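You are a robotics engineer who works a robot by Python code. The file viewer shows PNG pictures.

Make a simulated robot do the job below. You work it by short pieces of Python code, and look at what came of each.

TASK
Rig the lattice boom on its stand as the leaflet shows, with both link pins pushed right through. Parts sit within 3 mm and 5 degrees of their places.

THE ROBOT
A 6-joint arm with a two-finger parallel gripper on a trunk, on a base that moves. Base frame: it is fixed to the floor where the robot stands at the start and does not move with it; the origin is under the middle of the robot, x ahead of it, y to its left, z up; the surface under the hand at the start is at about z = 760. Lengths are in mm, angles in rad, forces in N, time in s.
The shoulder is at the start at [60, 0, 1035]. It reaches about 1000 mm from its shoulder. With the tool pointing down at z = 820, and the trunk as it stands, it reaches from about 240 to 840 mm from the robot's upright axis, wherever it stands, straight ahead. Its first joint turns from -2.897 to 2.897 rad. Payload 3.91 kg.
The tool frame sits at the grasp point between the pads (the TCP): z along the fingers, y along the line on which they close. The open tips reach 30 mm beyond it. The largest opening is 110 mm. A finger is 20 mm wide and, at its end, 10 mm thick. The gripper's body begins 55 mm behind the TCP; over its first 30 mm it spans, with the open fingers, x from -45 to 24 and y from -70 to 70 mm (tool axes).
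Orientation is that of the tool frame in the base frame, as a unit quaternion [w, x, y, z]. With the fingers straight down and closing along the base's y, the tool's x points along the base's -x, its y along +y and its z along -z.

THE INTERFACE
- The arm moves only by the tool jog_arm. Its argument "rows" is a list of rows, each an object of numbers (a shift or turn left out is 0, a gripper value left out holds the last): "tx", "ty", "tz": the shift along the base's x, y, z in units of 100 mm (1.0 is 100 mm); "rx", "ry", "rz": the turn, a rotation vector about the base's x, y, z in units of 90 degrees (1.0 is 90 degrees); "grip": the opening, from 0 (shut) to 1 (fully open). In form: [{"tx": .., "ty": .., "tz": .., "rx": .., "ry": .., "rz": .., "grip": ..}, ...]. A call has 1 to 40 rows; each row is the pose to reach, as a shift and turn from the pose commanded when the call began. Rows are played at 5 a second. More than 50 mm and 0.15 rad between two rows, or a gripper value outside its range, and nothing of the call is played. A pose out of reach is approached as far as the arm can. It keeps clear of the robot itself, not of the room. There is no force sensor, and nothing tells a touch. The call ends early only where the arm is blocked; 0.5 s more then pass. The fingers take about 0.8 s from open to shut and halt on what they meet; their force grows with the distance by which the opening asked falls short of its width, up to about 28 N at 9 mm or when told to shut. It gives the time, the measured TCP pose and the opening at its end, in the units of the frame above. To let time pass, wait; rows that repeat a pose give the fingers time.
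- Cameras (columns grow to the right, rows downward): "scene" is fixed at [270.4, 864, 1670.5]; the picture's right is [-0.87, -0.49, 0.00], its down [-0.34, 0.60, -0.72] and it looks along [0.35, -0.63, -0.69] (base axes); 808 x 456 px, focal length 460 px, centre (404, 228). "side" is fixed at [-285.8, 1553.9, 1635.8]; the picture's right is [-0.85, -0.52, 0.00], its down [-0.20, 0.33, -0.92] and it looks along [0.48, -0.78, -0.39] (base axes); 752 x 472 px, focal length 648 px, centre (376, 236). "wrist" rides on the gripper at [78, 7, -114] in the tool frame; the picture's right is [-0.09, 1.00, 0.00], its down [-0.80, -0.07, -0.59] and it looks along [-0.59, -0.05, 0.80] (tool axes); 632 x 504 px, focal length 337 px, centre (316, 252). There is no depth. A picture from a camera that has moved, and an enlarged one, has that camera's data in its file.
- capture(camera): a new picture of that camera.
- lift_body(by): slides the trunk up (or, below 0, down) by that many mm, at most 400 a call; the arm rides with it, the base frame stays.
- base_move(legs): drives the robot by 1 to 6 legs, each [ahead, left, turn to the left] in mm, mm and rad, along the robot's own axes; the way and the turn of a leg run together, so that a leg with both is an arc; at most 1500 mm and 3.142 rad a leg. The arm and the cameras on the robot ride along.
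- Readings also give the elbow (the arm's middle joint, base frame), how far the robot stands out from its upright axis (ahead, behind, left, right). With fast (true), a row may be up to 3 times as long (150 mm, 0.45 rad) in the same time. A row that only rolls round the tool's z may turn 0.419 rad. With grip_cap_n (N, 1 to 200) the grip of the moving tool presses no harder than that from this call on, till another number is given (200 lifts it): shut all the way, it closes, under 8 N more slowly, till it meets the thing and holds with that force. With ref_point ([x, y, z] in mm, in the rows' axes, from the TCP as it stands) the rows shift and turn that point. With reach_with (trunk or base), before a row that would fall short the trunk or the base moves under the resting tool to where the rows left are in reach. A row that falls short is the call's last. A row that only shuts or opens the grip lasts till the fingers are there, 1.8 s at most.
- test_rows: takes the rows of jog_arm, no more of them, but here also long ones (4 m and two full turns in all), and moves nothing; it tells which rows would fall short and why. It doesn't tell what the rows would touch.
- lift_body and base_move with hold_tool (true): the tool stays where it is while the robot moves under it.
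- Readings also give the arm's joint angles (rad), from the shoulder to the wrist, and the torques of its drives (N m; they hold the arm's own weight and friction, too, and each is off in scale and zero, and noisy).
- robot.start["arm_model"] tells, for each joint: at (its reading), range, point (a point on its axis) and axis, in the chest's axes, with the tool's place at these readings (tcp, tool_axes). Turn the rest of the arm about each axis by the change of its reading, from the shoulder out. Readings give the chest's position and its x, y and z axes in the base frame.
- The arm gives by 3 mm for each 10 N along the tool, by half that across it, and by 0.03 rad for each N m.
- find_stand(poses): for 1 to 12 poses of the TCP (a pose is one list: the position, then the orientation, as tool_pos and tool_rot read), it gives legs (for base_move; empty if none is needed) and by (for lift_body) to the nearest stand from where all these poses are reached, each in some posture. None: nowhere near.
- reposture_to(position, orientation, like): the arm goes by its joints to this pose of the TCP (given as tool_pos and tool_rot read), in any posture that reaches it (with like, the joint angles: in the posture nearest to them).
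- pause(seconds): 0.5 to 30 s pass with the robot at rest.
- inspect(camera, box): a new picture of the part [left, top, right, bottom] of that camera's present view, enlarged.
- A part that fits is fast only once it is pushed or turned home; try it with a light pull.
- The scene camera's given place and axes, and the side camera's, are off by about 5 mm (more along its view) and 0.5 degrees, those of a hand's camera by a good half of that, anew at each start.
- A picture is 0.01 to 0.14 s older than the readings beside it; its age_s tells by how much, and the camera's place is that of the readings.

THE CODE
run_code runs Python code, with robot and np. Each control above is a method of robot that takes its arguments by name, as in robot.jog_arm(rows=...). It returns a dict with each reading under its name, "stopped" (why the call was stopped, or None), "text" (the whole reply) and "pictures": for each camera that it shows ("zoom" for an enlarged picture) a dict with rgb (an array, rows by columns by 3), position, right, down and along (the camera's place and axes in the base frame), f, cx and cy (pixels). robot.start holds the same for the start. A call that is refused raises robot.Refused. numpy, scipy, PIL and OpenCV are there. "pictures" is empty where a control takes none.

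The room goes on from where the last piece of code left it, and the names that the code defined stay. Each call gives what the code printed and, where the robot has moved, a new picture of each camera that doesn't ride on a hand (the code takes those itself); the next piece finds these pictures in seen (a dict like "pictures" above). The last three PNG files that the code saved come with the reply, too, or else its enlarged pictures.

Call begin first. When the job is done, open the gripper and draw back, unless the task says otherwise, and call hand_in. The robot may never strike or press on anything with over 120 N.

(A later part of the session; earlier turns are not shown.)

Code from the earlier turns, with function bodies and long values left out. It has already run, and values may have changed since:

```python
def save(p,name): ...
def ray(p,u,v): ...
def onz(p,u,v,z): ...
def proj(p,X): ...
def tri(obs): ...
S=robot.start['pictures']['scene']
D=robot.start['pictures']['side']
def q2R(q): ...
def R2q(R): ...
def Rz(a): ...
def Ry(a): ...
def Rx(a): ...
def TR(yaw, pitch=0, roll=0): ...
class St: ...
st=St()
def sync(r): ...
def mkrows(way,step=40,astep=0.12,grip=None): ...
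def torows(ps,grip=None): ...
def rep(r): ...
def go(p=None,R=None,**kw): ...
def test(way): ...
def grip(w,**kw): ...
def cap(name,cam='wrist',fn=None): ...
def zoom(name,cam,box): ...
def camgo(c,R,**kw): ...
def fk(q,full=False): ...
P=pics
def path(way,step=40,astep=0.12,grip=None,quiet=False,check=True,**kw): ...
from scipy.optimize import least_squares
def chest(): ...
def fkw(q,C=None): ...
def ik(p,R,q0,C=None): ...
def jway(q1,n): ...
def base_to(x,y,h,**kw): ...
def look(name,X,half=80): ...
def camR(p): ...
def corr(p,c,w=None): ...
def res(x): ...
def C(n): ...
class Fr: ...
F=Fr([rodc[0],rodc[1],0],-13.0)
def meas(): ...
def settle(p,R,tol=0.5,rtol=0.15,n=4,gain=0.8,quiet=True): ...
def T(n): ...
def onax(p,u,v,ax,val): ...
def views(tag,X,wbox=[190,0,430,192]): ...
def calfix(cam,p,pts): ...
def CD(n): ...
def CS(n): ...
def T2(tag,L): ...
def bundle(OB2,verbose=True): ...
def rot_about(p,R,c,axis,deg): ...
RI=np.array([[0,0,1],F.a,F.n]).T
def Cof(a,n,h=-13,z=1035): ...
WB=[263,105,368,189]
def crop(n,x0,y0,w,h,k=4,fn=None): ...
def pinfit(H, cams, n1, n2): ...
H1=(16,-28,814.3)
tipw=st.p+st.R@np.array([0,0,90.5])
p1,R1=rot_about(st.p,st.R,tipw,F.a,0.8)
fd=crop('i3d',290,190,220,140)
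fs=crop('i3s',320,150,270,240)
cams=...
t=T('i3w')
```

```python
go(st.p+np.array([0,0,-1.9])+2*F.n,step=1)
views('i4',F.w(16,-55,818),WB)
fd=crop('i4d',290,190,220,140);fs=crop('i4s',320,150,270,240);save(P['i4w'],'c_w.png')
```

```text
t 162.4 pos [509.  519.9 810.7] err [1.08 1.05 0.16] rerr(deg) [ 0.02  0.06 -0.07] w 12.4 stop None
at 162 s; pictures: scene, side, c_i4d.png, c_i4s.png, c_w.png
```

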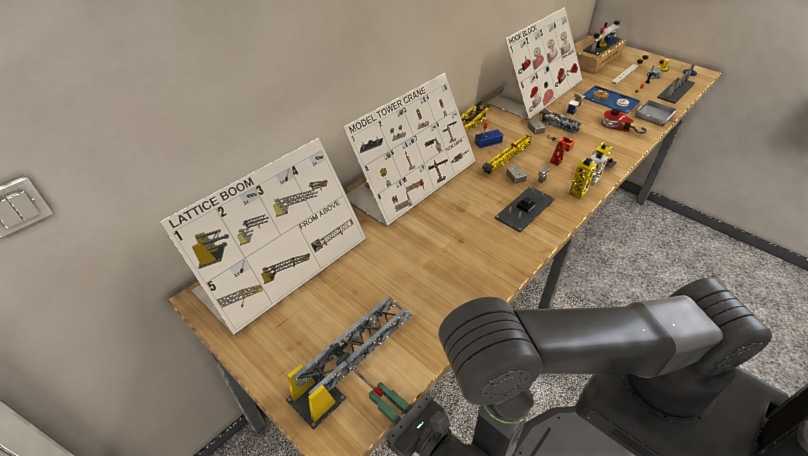

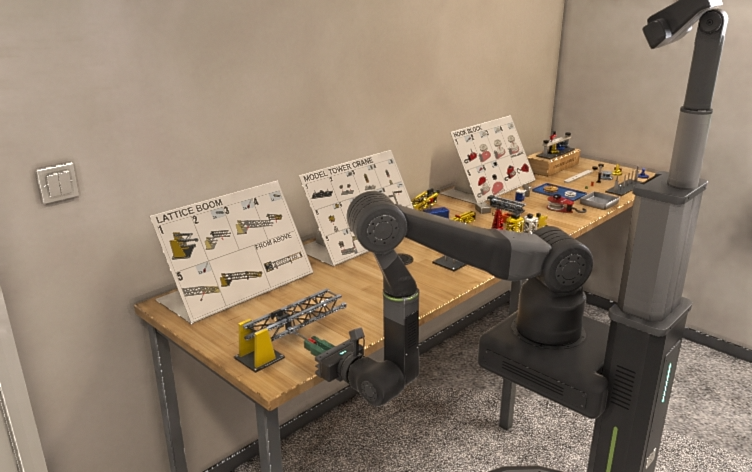

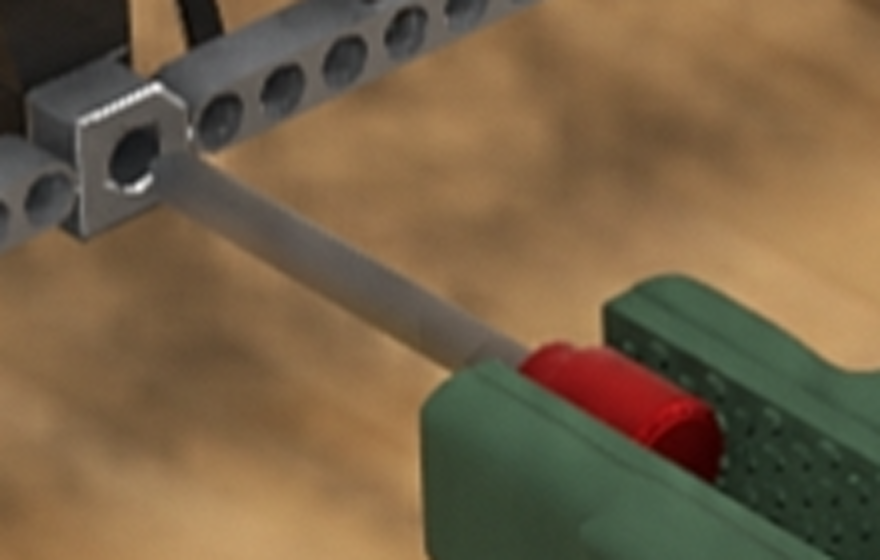

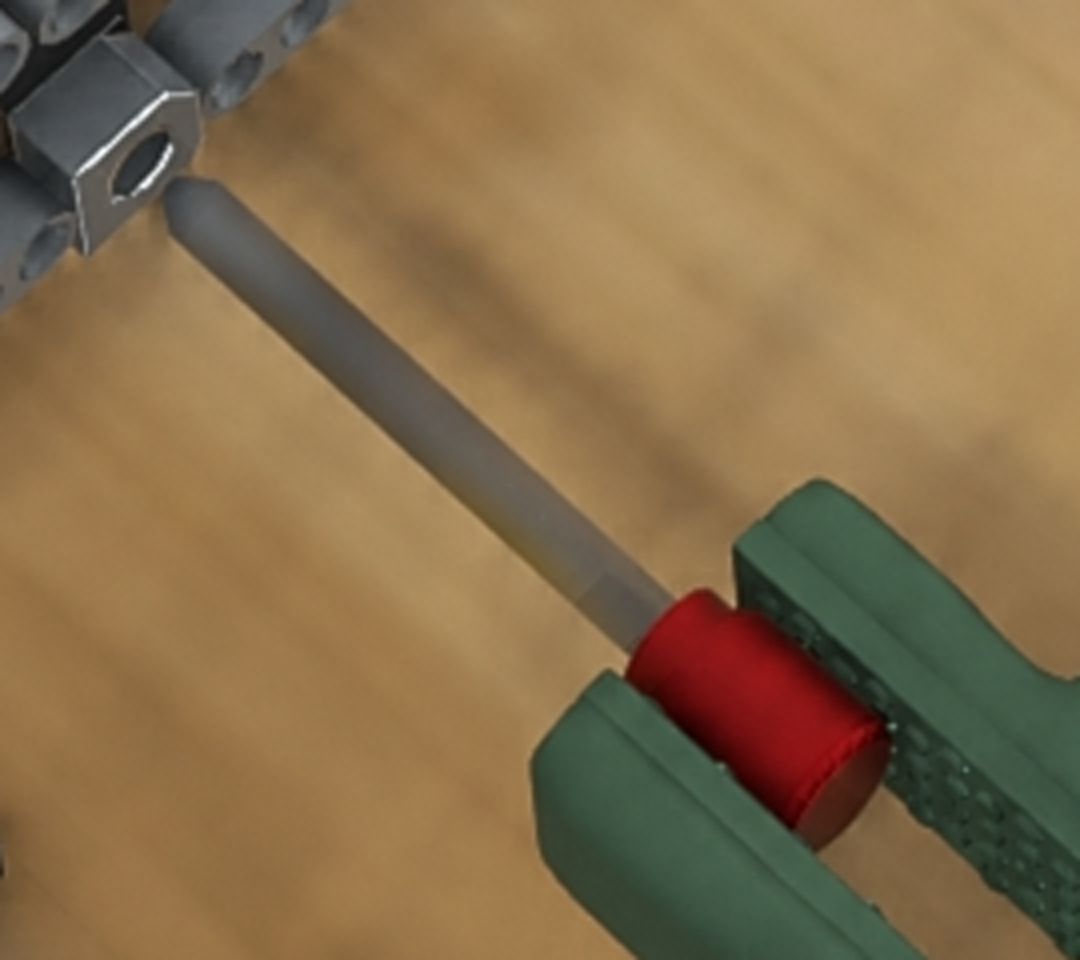

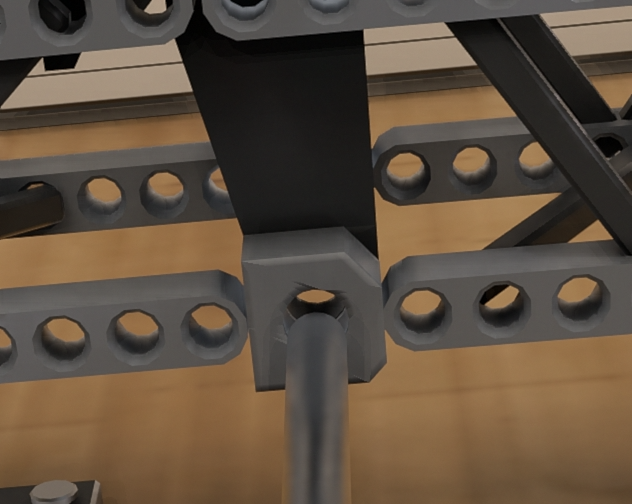

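```python
print(st.last['joint torques'])
go(st.p+14*F.n+[0,0,-0.3],step=1.5)
print(st.last['joint torques'])
views('i5',F.w(16,-55,818),[250,110,385,217])
```

```text
[1.36, -24.17, -0.94, 0.22, 0.14, 1.08, -0.03]
t 164.7 pos [521.7 516.5 810.2] err [ 0.14  0.8  -0.04] rerr(deg) [0.02 0.06 0.09] w 12.4 stop None
[1.52, -25.25, -0.83, 0.46, 0.15, 1.02, -0.12]
at 165 s; pictures: scene, side, i5d.png, i5s.png, i5w.png
```

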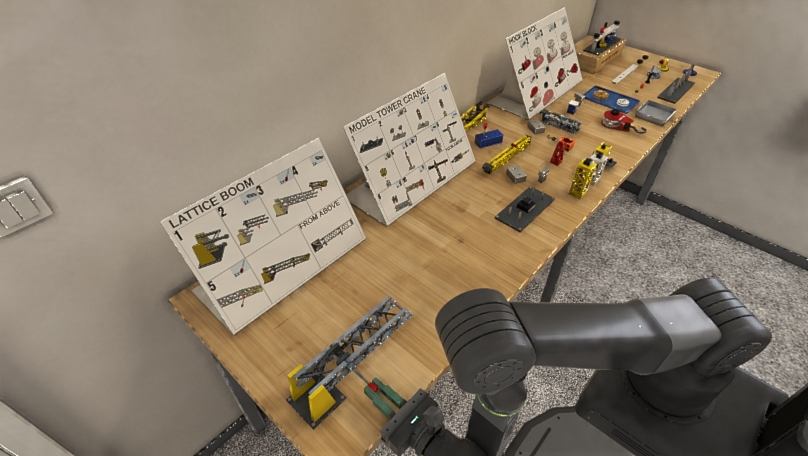

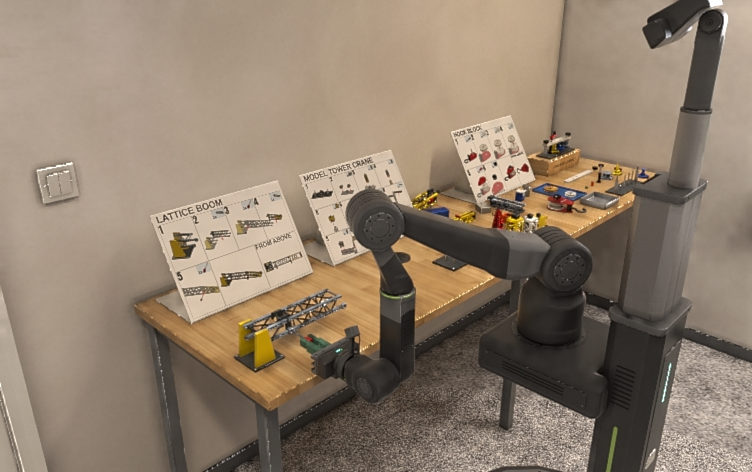

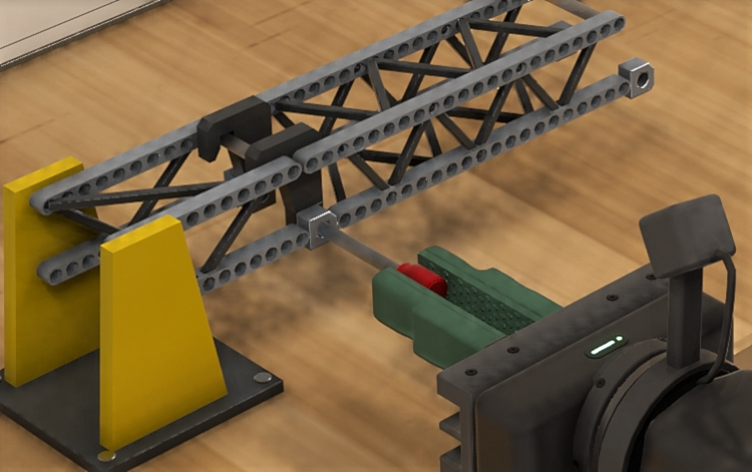

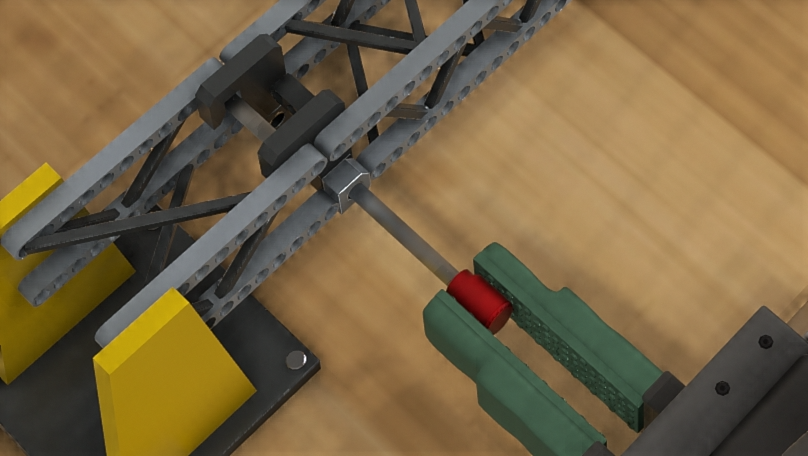

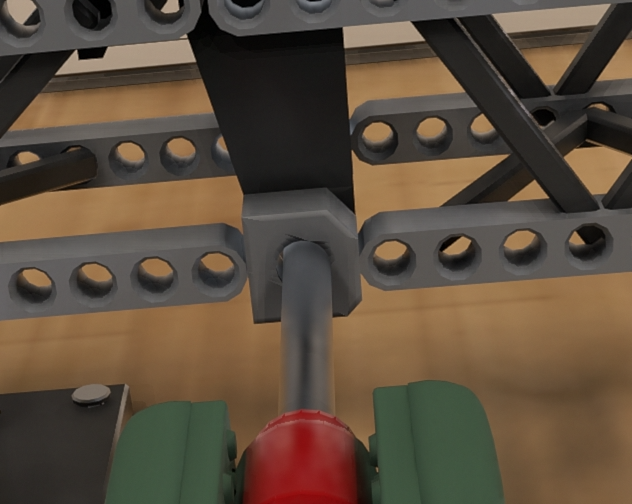

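```python
for i in range(2):
    go(st.p+14*F.n,step=2)
    print(st.last['joint torques'])
views('i6',F.w(16,-55,818),[250,130,385,237])
```

```text
t 166.6 pos [537.3 513.7 810.2] err [ 2.1   1.15 -0.04] rerr(deg) [ 0.04  0.22 -0.07] w 12.4 stop None
[1.2, -24.58, -1.08, 0.04, 0.18, 0.71, -0.08]
t 168.5 pos [549.3 510.7 809.8] err [ 0.46  1.3  -0.44] rerr(deg) [-0.05  0.15 -0.16] w 12.4 stop None
[1.93, -25.17, -0.83, 0.44, 0.23, 0.73, 0.01]
at 168 s; pictures: scene, side, i6d.png, i6s.png, i6w.png
```

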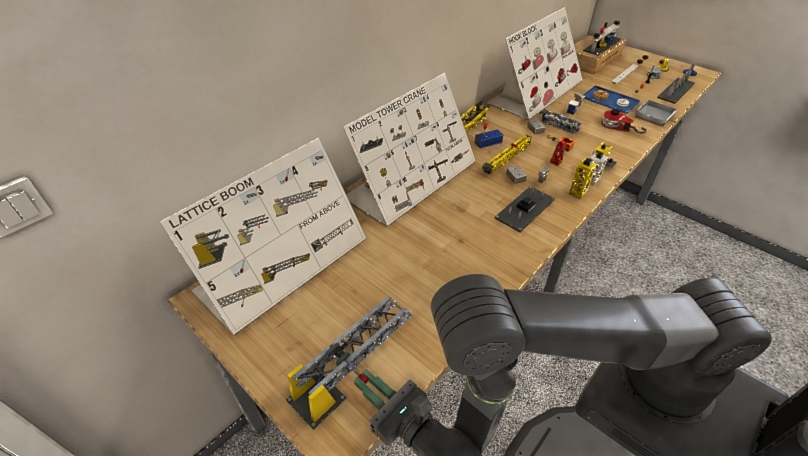

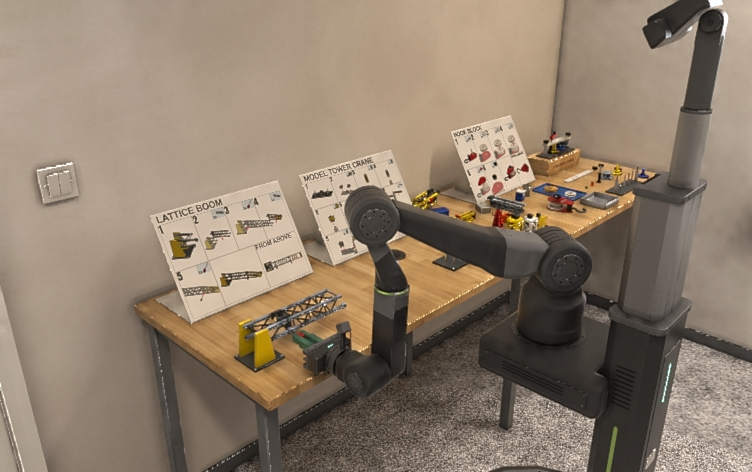

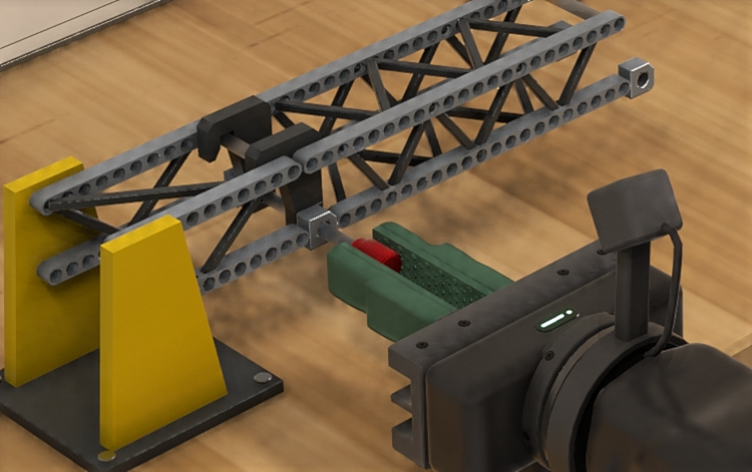

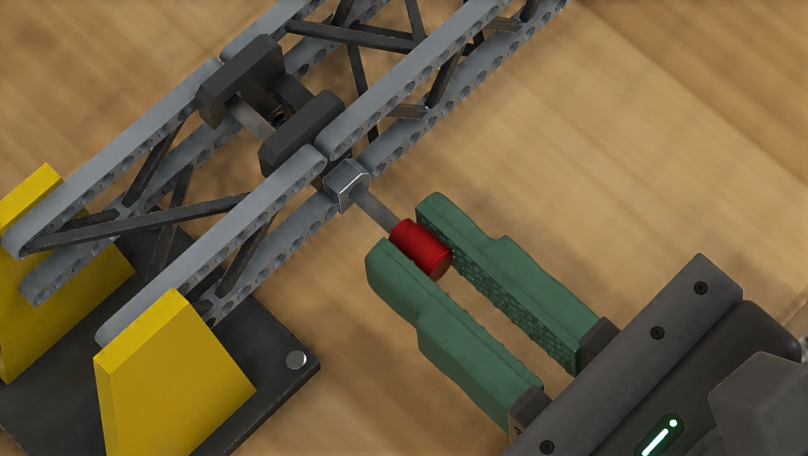

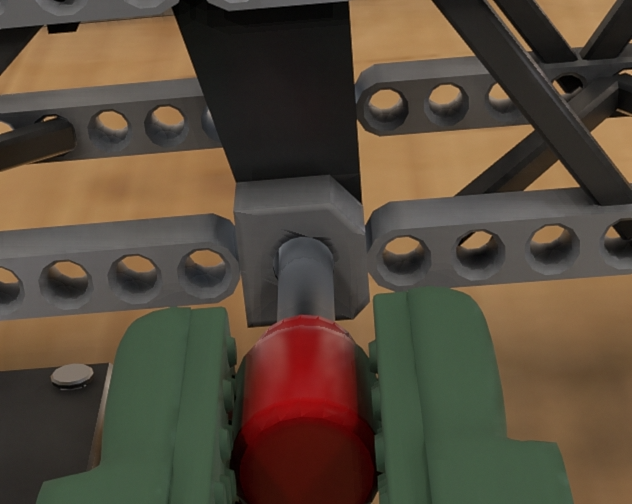

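```python
print(F.on(CS('i6s'),398,228,2,814.3))
for i in range(3):
    go(st.p+5*F.n,step=1.5)
    print(st.last['joint torques'])
views('i7',F.w(16,-55,818),[250,130,385,237])
```

```text
[ 16.16 -48.62 814.3 ]
t 169.6 pos [553.7 509.8 810.8] err [-0.01  1.52  0.56] rerr(deg) [0.12 0.22 0.01] w 12.4 stop None
[1.26, -24.97, -0.98, -1.0, 0.12, 1.14, 0.0]
t 170.7 pos [558.4 507.8 810.3] err [-0.18  0.65  0.06] rerr(deg) [-0.   -0.1  -0.07] w 12.4 stop None
[1.59, -24.94, -1.23, -0.47, 0.21, 0.64, -0.05]
t 171.8 pos [564.5 507.4 809.8] err [ 1.04  1.37 -0.44] rerr(deg) [ 0.03  0.14 -0.08] w 12.4 stop None
[1.39, -25.5, -1.08, -0.39, 0.04, 0.87, -0.08]
at 172 s; pictures: scene, side, i7d.png, i7s.png, i7w.png
```

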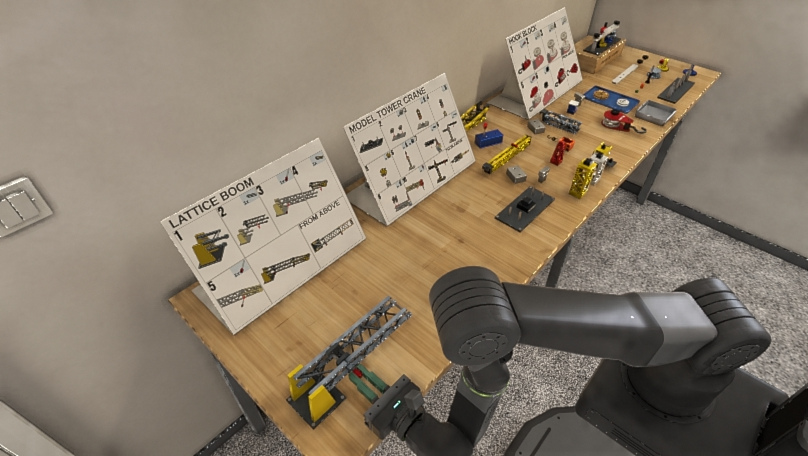

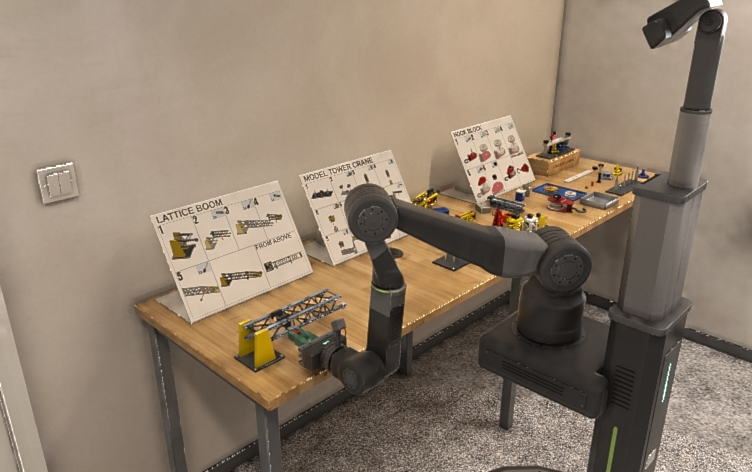

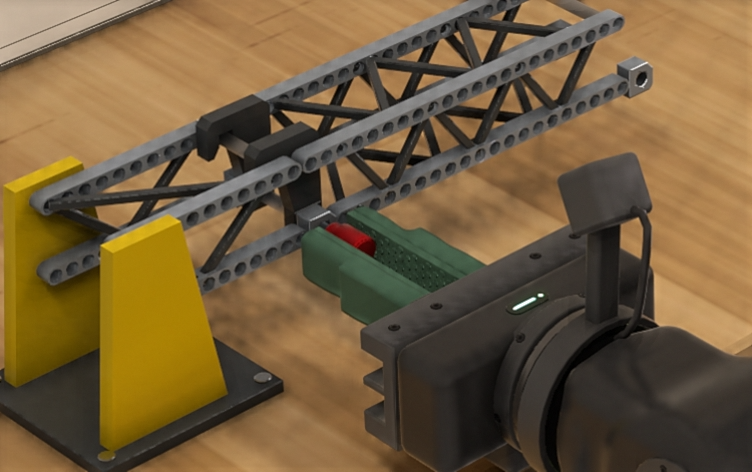

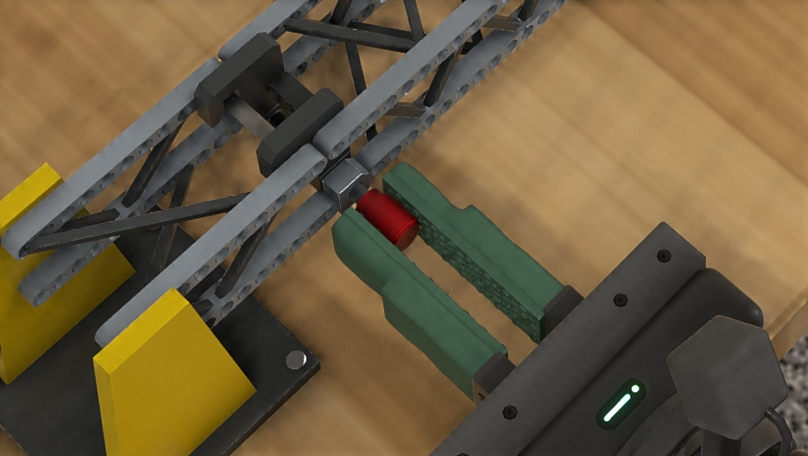

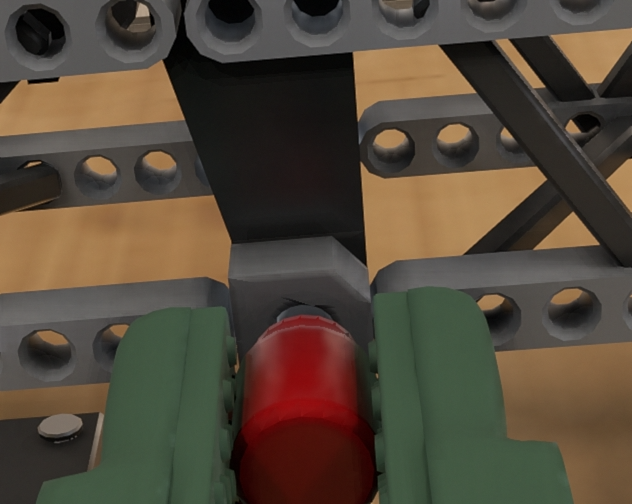

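```python
print(F.on(CS('i7s'),365,200,2,814.3))
for d in (3,2.5,2):
    go(st.p+d*F.n,step=1)
    print(st.last['joint torques'])
views('i8',F.w(16,-55,818),[250,130,385,237])
fs=crop('i8s',300,130,160,140,5)
```

```text
[ 15.72 -32.86 814.3 ]
t 172.8 pos [567.9 506.8 809.8] err [ 1.52  1.45 -0.44] rerr(deg) [ 0.02  0.06 -0.07] w 12.4 stop None
[1.73, -25.86, -1.03, -0.12, 0.15, 1.08, 0.01]
t 173.7 pos [569.6 505.7 809.8] err [ 0.79  0.91 -0.44] rerr(deg) [ 0.02  0.06 -0.07] w 12.4 stop None
[-0.03, -24.36, -0.81, -0.94, -0.05, 0.42, -0.04]
t 174.4 pos [570.  505.7 809.9] err [-0.76  1.36 -0.34] rerr(deg) [-0.06  0.07  0.01] w 12.4 stop None
[1.4, -26.2, -0.85, -1.12, 0.2, 0.73, -0.05]
at 174 s; pictures: scene, side, i8s.png, i8w.png, c_i8s.png
```

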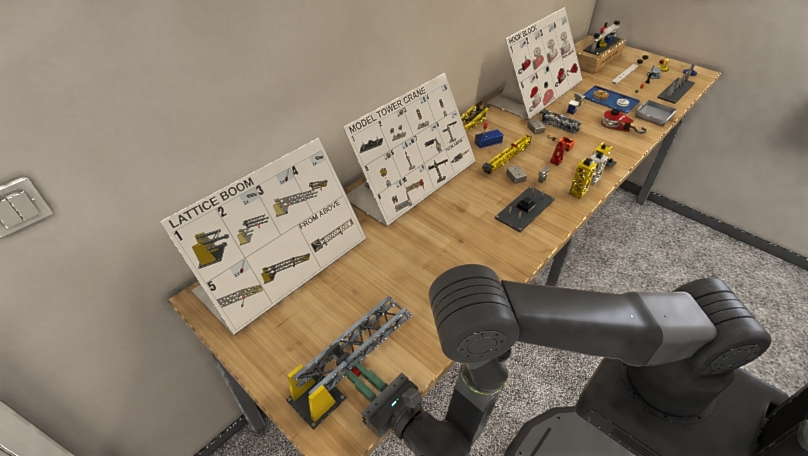

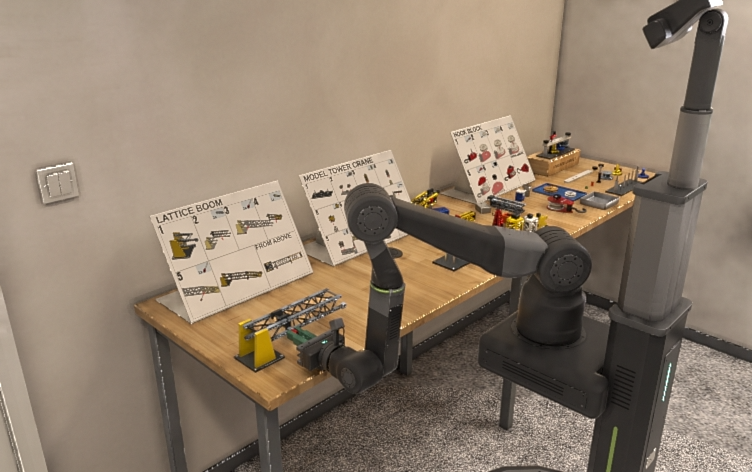

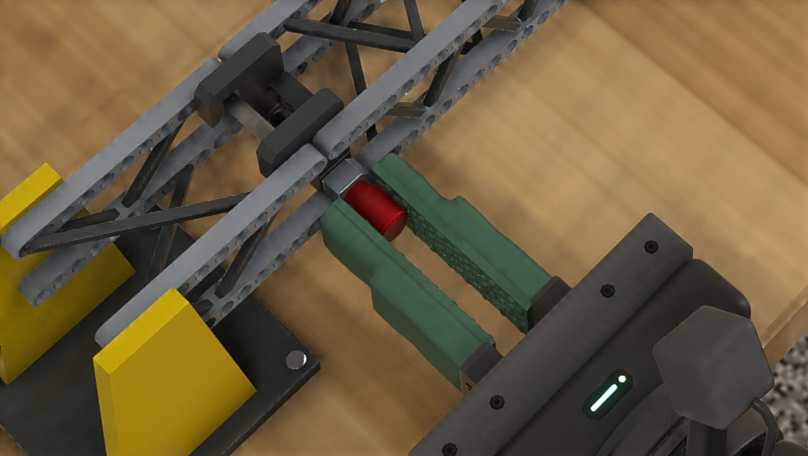

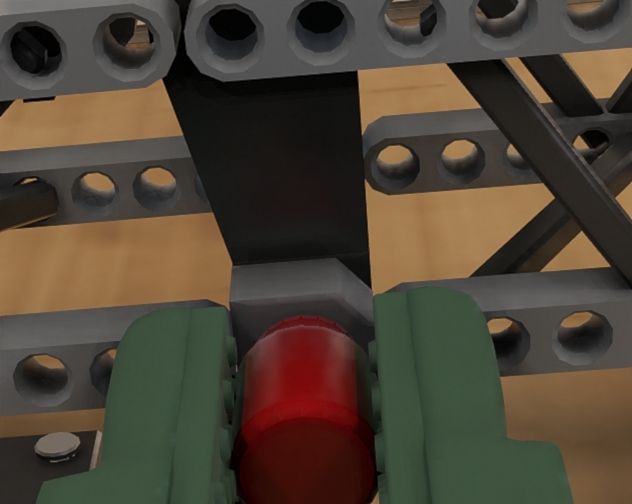

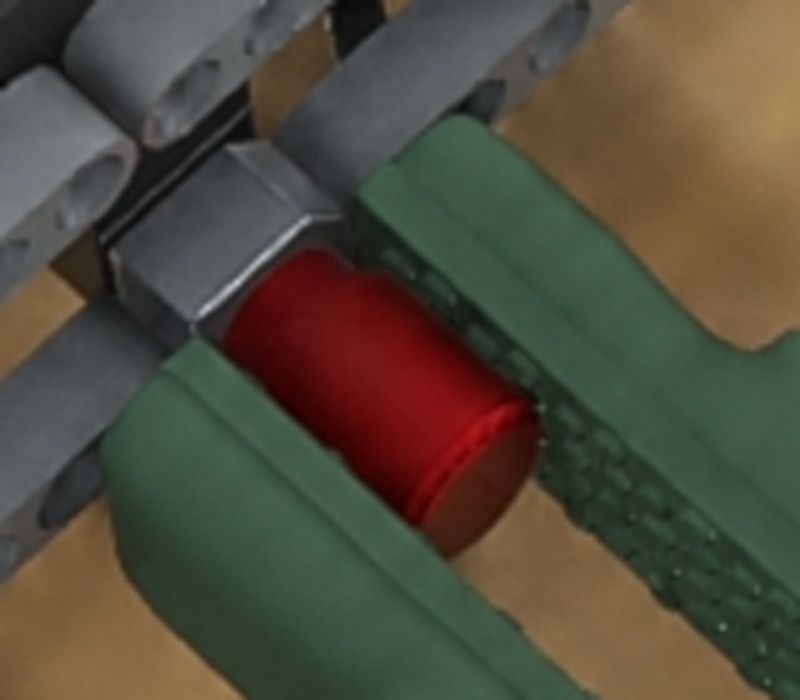

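```python
def headpos(n,roi=None):
    im=np.asarray(P[n]['rgb']).astype(float);m=(im[...,0]>1.9*im[...,1])&(im[...,0]>60)
    ys,xs=np.nonzero(m);return xs.mean().round(2),ys.mean().round(2),len(xs)
print(headpos('i7s'),headpos('i8s'))
go(st.p+2*F.n,step=1);print(st.last['joint torques'])
views('i9',F.w(16,-55,818),[250,130,385,237]);print(headpos('i9s'))
go(st.p-2.5*F.n,step=1)
grip(18);grip(30)
go(st.p-45*F.n,step=6)
views('i10',F.w(16,-55,818),[250,110,385,217]);print(headpos('i10s'))
```

```text
(np.float64(388.39), np.float64(216.27), 1727) (np.float64(377.34), np.float64(207.47), 1696)
t 175.2 pos [570.1 505.7 810. ] err [-2.61  1.81 -0.24] rerr(deg) [ 0.04  0.22 -0.07] w 12.4 stop None
[2.78, -26.18, -0.81, -3.24, 0.34, 0.89, -0.08]
(np.float64(377.05), np.float64(207.22), 1689)
t 176.1 pos [570.1 505.7 810. ] err [-0.18  1.25 -0.24] rerr(deg) [ 0.02  0.06 -0.07] w 12.4 stop None
t 177.1 pos [570.5 505.6 810.1] err [ 0.22  1.15 -0.14] rerr(deg) [-0.05  0.23  0.17] w 17.6 stop None
t 178.1 pos [570.5 505.7 810.2] err [ 0.22  1.25 -0.04] rerr(deg) [-0.13  0.24 -0.08] w 29.7 stop None
t 180.2 pos [527.1 514.7 808.9] err [ 0.67  0.13 -1.34] rerr(deg) [-0.13  0.24 -0.08] w 29.7 stop None
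(np.float64(376.08), np.float64(209.85), 2495)
at 180 s; pictures: scene, side, i10d.png, i10s.png, i10w.png
```

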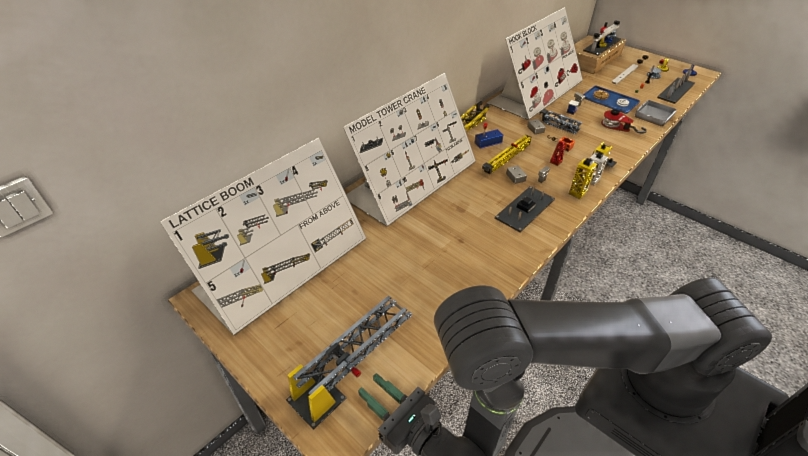

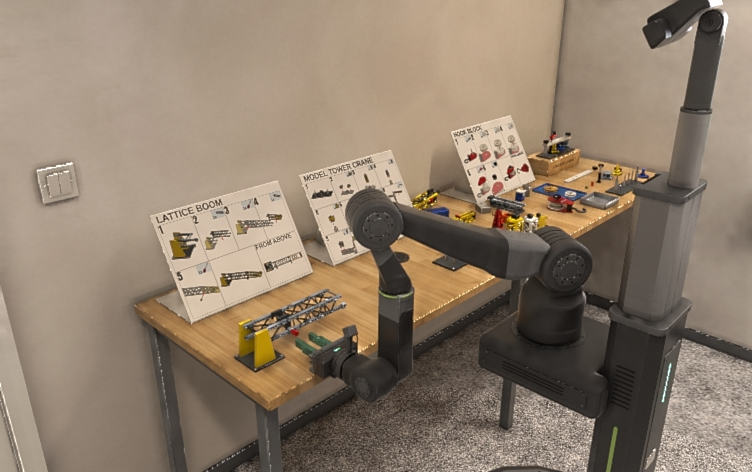

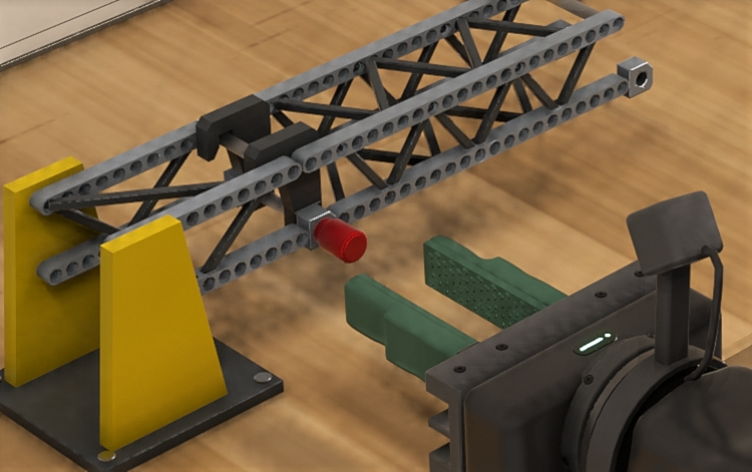

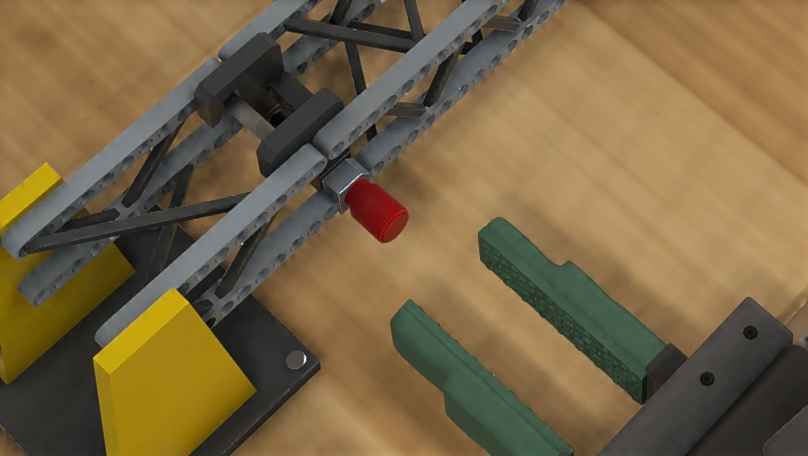

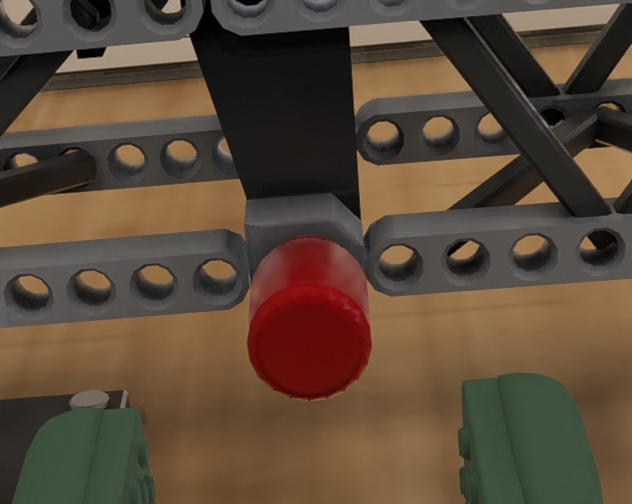

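```python
go(F.w(16,-160,830),RI,step=15)
go(F.w(60,-160,980),RI,step=30)
q1,e=ik(F.w(380,-100,1090),TR(-13,0),[-0.16,0.24,0,1.7,0,1.2,0.17]);print(q1,e)
w=jway(q1,30);print(min(p[2] for p,R in w))
path(w)
y=C('y1z')
print('axle',F.loc([786.28,-491.13,774.06]))
print('hook eye',F.loc(onz(y,133,183,767)),'axle',F.loc(onz(y,531,136,774)))
print('wall',[F.loc(onz(y,*uv,760)) for uv in [(2,337),(620,294)]],[F.loc(onz(C('p1'),*uv,760)) for uv in [(195,265),(440,251)]],[F.loc(onz(C('q5'),*uv,760)) for uv in [(400,281),(630,138)]])
print('leg',[F.loc(onz(D,*uv,0)) for uv in [(499,425),(505,429),(512,426)]],[F.loc(onz(S,*uv,0)) for uv in [(533,323),(539,328),(544,323)]])
t=T('g4');print('rail',[onax(t,*uv,2,-55) for uv in [(70,330),(565,300)]])
print('leaflet',F.loc(onz(C('p1'),497,74,760)),F.loc(onz(C('p1'),112,122,760)))
```

```text
t 181.5 pos [471.3 528.8 829.9] err [ 0.15  0.23 -0.1 ] rerr(deg) [ 0.14 -0.18  0.18] w 29.7 stop None
t 183.2 pos [460.4 485.7 979.6] err [-0.85  0.   -0.4 ] rerr(deg) [-0.28  0.44  0.17] w 29.7 stop None
[-0.16  0.29  0.    1.61  0.    1.24  0.18] 1.398051235420735e-12
988.4463826561338
would fall short: row 30 (row 30: joint 4 at its end (1 is at the shoulder); short by 5.0 mm and 3.473 rad; another posture of the arm reaches the last pose; with reach_with the robot looks for a place from which the rows are in reach)
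Traceback (most recent call last):
  File "code68", line 6, in <module>
    path(w)
    ~~~~^^^
  File "code11", line 10, in path
    print(tx); raise RuntimeError('would fall short')
               ^^^^^^^^^^^^^^^^^^^^^^^^^^^^^^^^^^^^^^
RuntimeError: would fall short
at 183 s; pictures: scene, side
```

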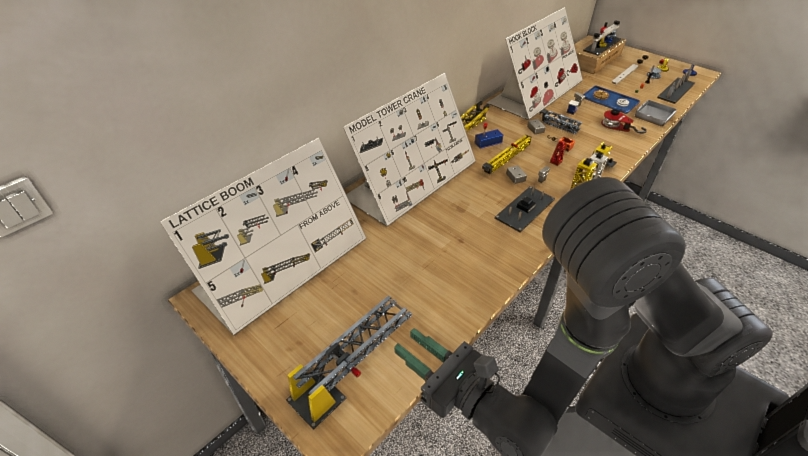

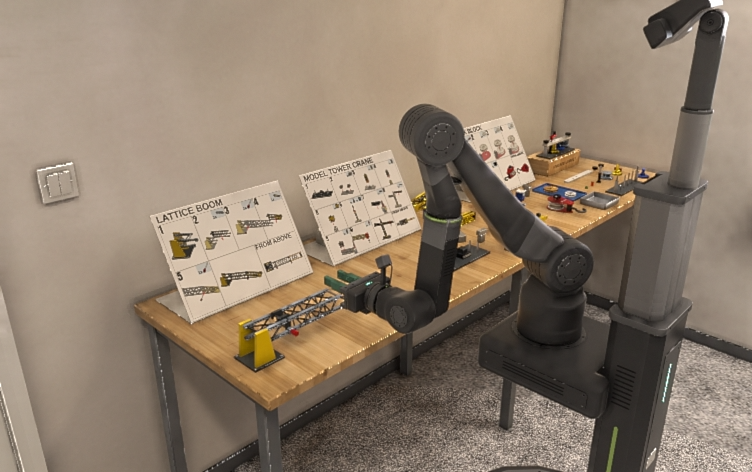

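```python
path(w[:15]);path(w[15:])
print(st.last['joint angles'])
y=C('y1z')
print('axle',F.loc([786.28,-491.13,774.06]))
print('hook eye',F.loc(onz(y,133,183,767)),'axle',F.loc(onz(y,531,136,774)))
print('wall',[F.loc(onz(y,*uv,760)) for uv in [(2,337),(620,294)]],[F.loc(onz(C('p1'),*uv,760)) for uv in [(195,265),(440,251)]],[F.loc(onz(C('q5'),*uv,760)) for uv in [(400,281),(630,138)]])
print('leg',[F.loc(onz(D,*uv,0)) for uv in [(499,425),(505,429),(512,426)]],[F.loc(onz(S,*uv,0)) for uv in [(533,323),(539,328),(544,323)]])
t=T('g4');print('rail',[onax(t,*uv,2,-55) for uv in [(70,330),(565,300)]])
print('leaflet',F.loc(onz(C('p1'),497,74,760)),F.loc(onz(C('p1'),112,122,760)))
```

```text
t 186.5 pos [ 477.8  203.9 1045.1] err [0.98 1.89 1.6 ] rerr(deg) [ 0.1   0.1  -0.02] w 29.7 stop None
t 190.7 pos [ 447.1  161.6 1090.3] err [-0.63  1.2   0.3 ] rerr(deg) [-0.23  0.03 -0.21] w 29.7 stop None
[-0.173, 0.291, 0.0, 1.616, -0.003, 1.232, 0.194]
axle [938.67 376.43 774.06]
hook eye [1072.3   388.92  767.  ] axle [938.92 376.4  774.  ]
wall [array([1143.95,  468.06,  760.  ]), array([902.3 , 468.85, 760.  ])] [array([1164.61,  464.39,  760.  ]), array([830.83, 471.58, 760.  ])] [array([1021.59,  441.1 ,  760.  ]), array([807.88, 456.88, 760.  ])]
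leg [array([947.8 , -52.57,   0.  ]), array([944.54, -82.18,   0.  ]), array([977.9 , -91.33,   0.  ])] [array([957.12, -69.31,   0.  ]), array([ 952.18, -101.57,    0.  ]), array([ 989.08, -104.37,    0.  ])]
rail [array([ 21.25, -56.57, -55.  ]), array([ 20.19,  56.33, -55.  ])]
leaflet [820.96 250.17 760.  ] [1172.8   260.08  760.  ]
at 191 s; pictures: scene, side
```

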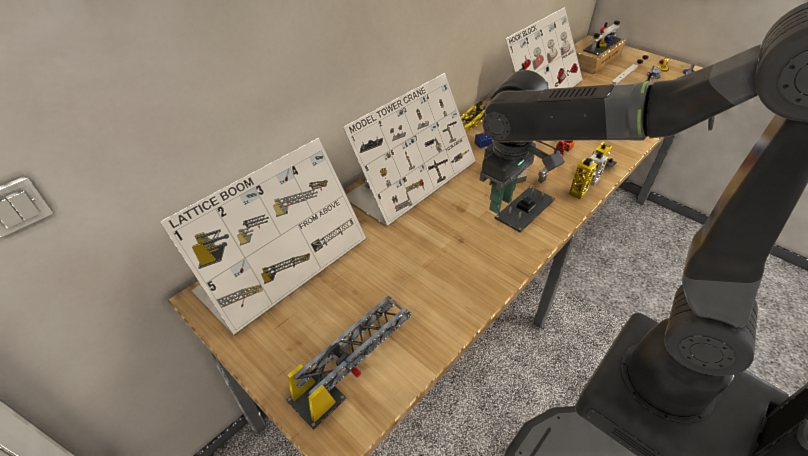

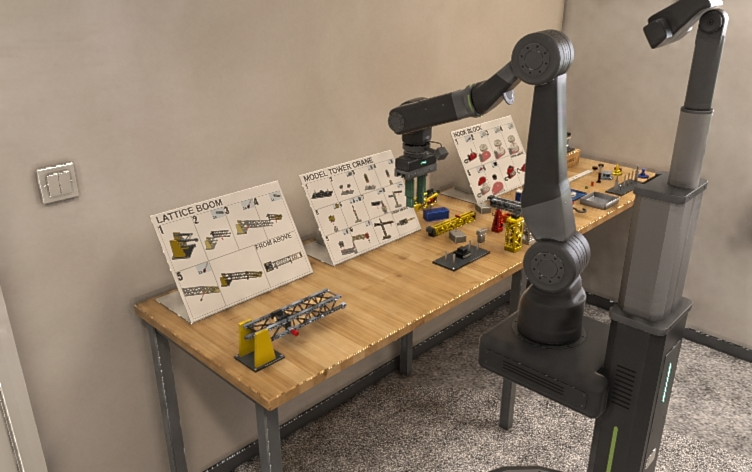

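```python
a=zoom('wa','scene',[0,165,134,241]);b=zoom('wb','side',[10,145,135,223]);c=zoom('wc','scene',[150,270,330,456])
```

```text
at 191 s; pictures: wa.png, wb.png, wc.png
```

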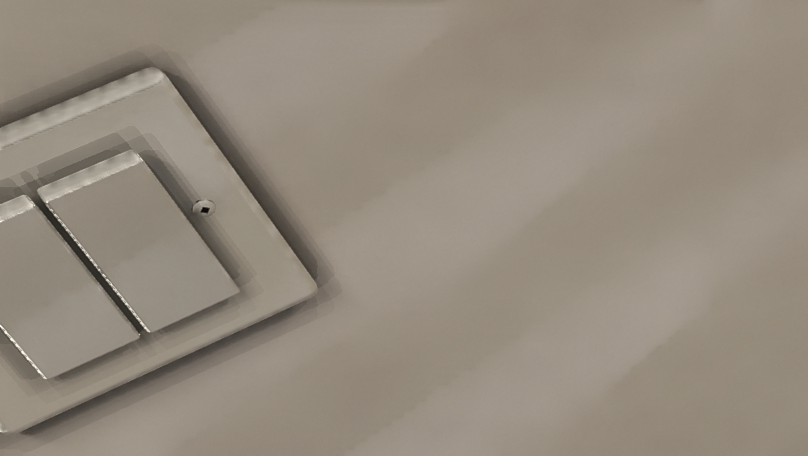

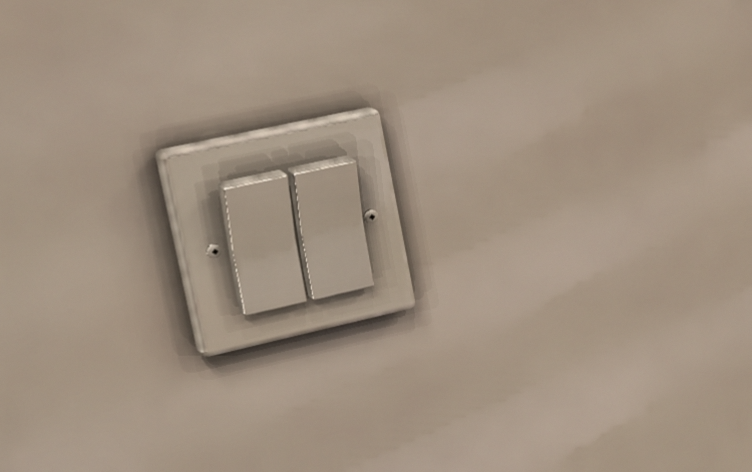

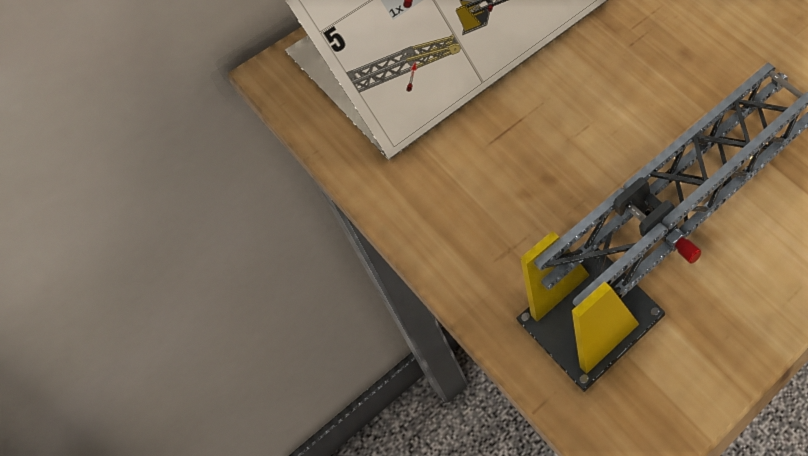

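```python
for ua,ub in [((205,209),(372,216)),((316,290),(413,305))]:
    X,e=tri([(CS('wa'),*ua),(CD('wb'),*ub)]);print(F.loc(X),e)
print('table corner',F.loc(onz(CS('wc'),229,72,760)),'skirt',F.loc(onz(CS('wc'),345,440,0)),F.loc(onz(CS('wc'),420,378,0)))
b=F.w(1010,-480,0)
r=base_to(b[0],b[1],-0.227)
print(F.loc([*r['robot x, y, heading'][:2],0]))
```

```text
[-245.82  468.9  1149.49] [array([-2.4, -1.1]), array([1.8, 1.2])]
[-235.14  473.45 1107.32] [array([-1.9, -0.8]), array([1.6, 1. ])]
table corner [-144.14  471.18  760.  ] skirt [-257.24  482.38    0.  ] [-134.56  478.7     0.  ]
t: 194.4
tool_pos: [387.1, -465.9, 1090.6]
tool_rot: [0.001, 0.127, 0.992, -0.002]
gripper_width: 29.7
joint angles: [-0.173, 0.291, 0.0, 1.616, -0.003, 1.232, 0.194]
joint torques: [1.14, -13.64, -0.93, -7.42, -0.58, 0.0, -0.05]
elbow: [70.3, -379.1, 1463.0]
trunk travel left (down, up): [-450.0, 90.0]
robot x, y, heading: [-66.7, -359.8, -0.237]
stands out: [511.0, 280.0, 280.0, 280.0]
chest position: [-65.0, -361.3, 1034.3]
chest axes: [[0.9725, -0.2329, -0.0007], [0.2329, 0.9725, 0.0001], [0.0007, -0.0002, 1.0]]
[1002.59 -484.23    0.  ]
at 194 s; pictures: scene, side
```

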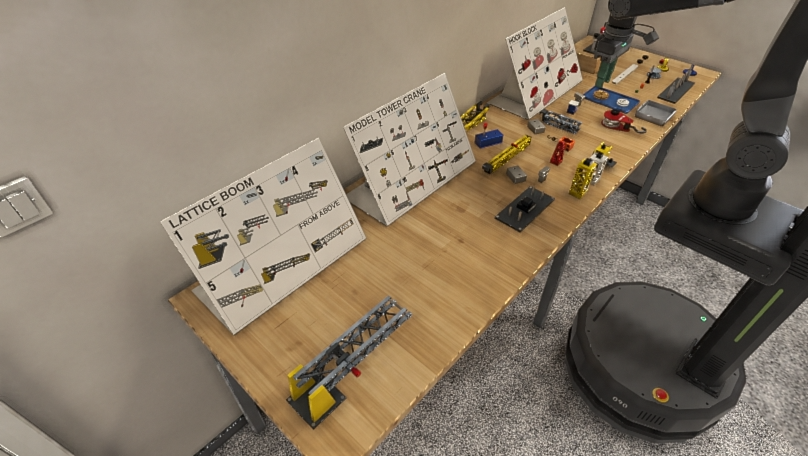

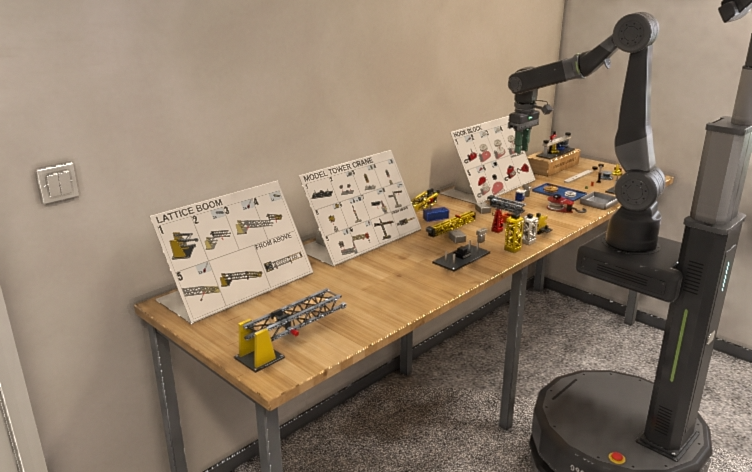

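```python
r=robot.base_move(legs=[[70,0,0]]);sync(r);print(r['stopped'],F.loc([*r['robot x, y, heading'][:2],0]))
RH=TR(77,0)
for z in (900,795):
    print(ik(F.w(1010,407,z),RH,[0,1.2,0,0.6,0,1.3,-1.5]))
grip(80)
go(F.w(1010,150,1050),TR(-13,0),step=30)
go(F.w(1010,320,900),TR(-13,5),step=20)
look('y2',F.w(1010,407,780),150)
```

```text
None [1005.21 -414.24    0.  ]
(array([-0.09,  1.33,  0.  ,  0.32,  0.  ,  1.49, -1.49]), np.float64(2.3280929387214123e-11))
(array([-0.09,  1.46,  0.  ,  0.34,  0.  ,  1.34, -1.49]), np.float64(9.888172130819144e-10))
t 197.3 pos [ 453.  -482.7 1090.2] err [-0.2 -0.1  0.1] rerr(deg) [ 0.01  0.11 -0.  ] w 80.1 stop None
t 198.7 pos [ 550.3 -511.9 1052.6] err [ 0.69 -2.21  2.6 ] rerr(deg) [0.14 0.21 0.14] w 80.1 stop None
t 202.3 pos [ 715.1 -545.1  901.1] err [-0.15  2.83  1.1 ] rerr(deg) [ 0.09 -0.08  0.13] w 80.1 stop None
at 202 s; pictures: scene, side, y2z.png
```

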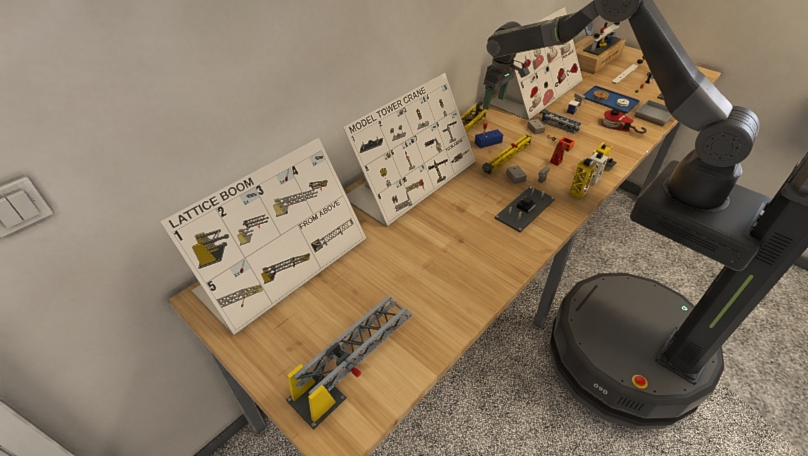

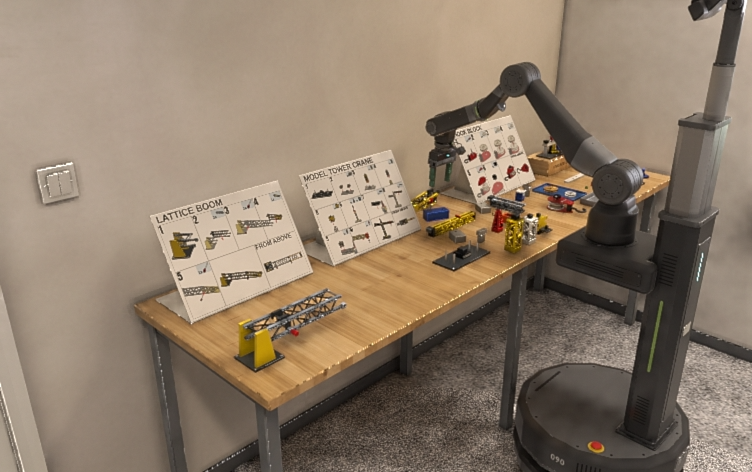

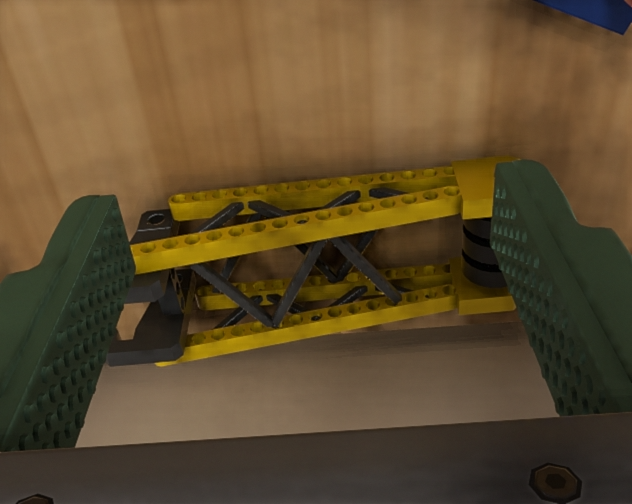

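```python
grip(110)
look('y2b',F.w(1010,407,780),140)
grip(80)
go(F.w(1010,300,940),TR(-13,0),step=20)
go(F.w(1010,300,940),RH,step=20)
go(F.w(1040,385,900),RH,step=15)
look('y3',F.w(1030,407,790),150)
go(F.w(990,395,880),RH,step=15)
look('y4',F.w(990,407,790),150)
print(st.last['joint angles'])
```

```text
t 203.3 pos [ 715.2 -544.7  900.8] err [-0.05  3.23  0.8 ] rerr(deg) [0.11 0.03 0.13] w 109.6 stop None
t 204.3 pos [ 715.3 -545.3  900.9] err [0.05 2.63 0.9 ] rerr(deg) [-0.01  0.04  0.13] w 79.9 stop None
t 205.4 pos [ 694.7 -538.4  941.9] err [-1.06  5.03  1.9 ] rerr(deg) [0.01 0.11 0.03] w 79.9 stop None
t 208.7 pos [ 695.3 -543.2  940.2] err [-0.46  0.23  0.2 ] rerr(deg) [ 0.16 -0.02  0.09] w 79.9 stop None
t 210.5 pos [ 770.8 -589.8  899.6] err [-1.03  1.99 -0.4 ] rerr(deg) [ 0.25  0.05 -0.07] w 79.9 stop None
t 211.7 pos [ 793.9 -544.   879.6] err [ 1.08  1.32 -0.4 ] rerr(deg) [ 0.09  0.07 -0.07] w 79.9 stop None
[-0.117, 1.297, 0.0, 0.452, 0.002, 1.393, -1.461]
at 212 s; pictures: scene, side, y2bz.png, y3z.png, y4z.png
```

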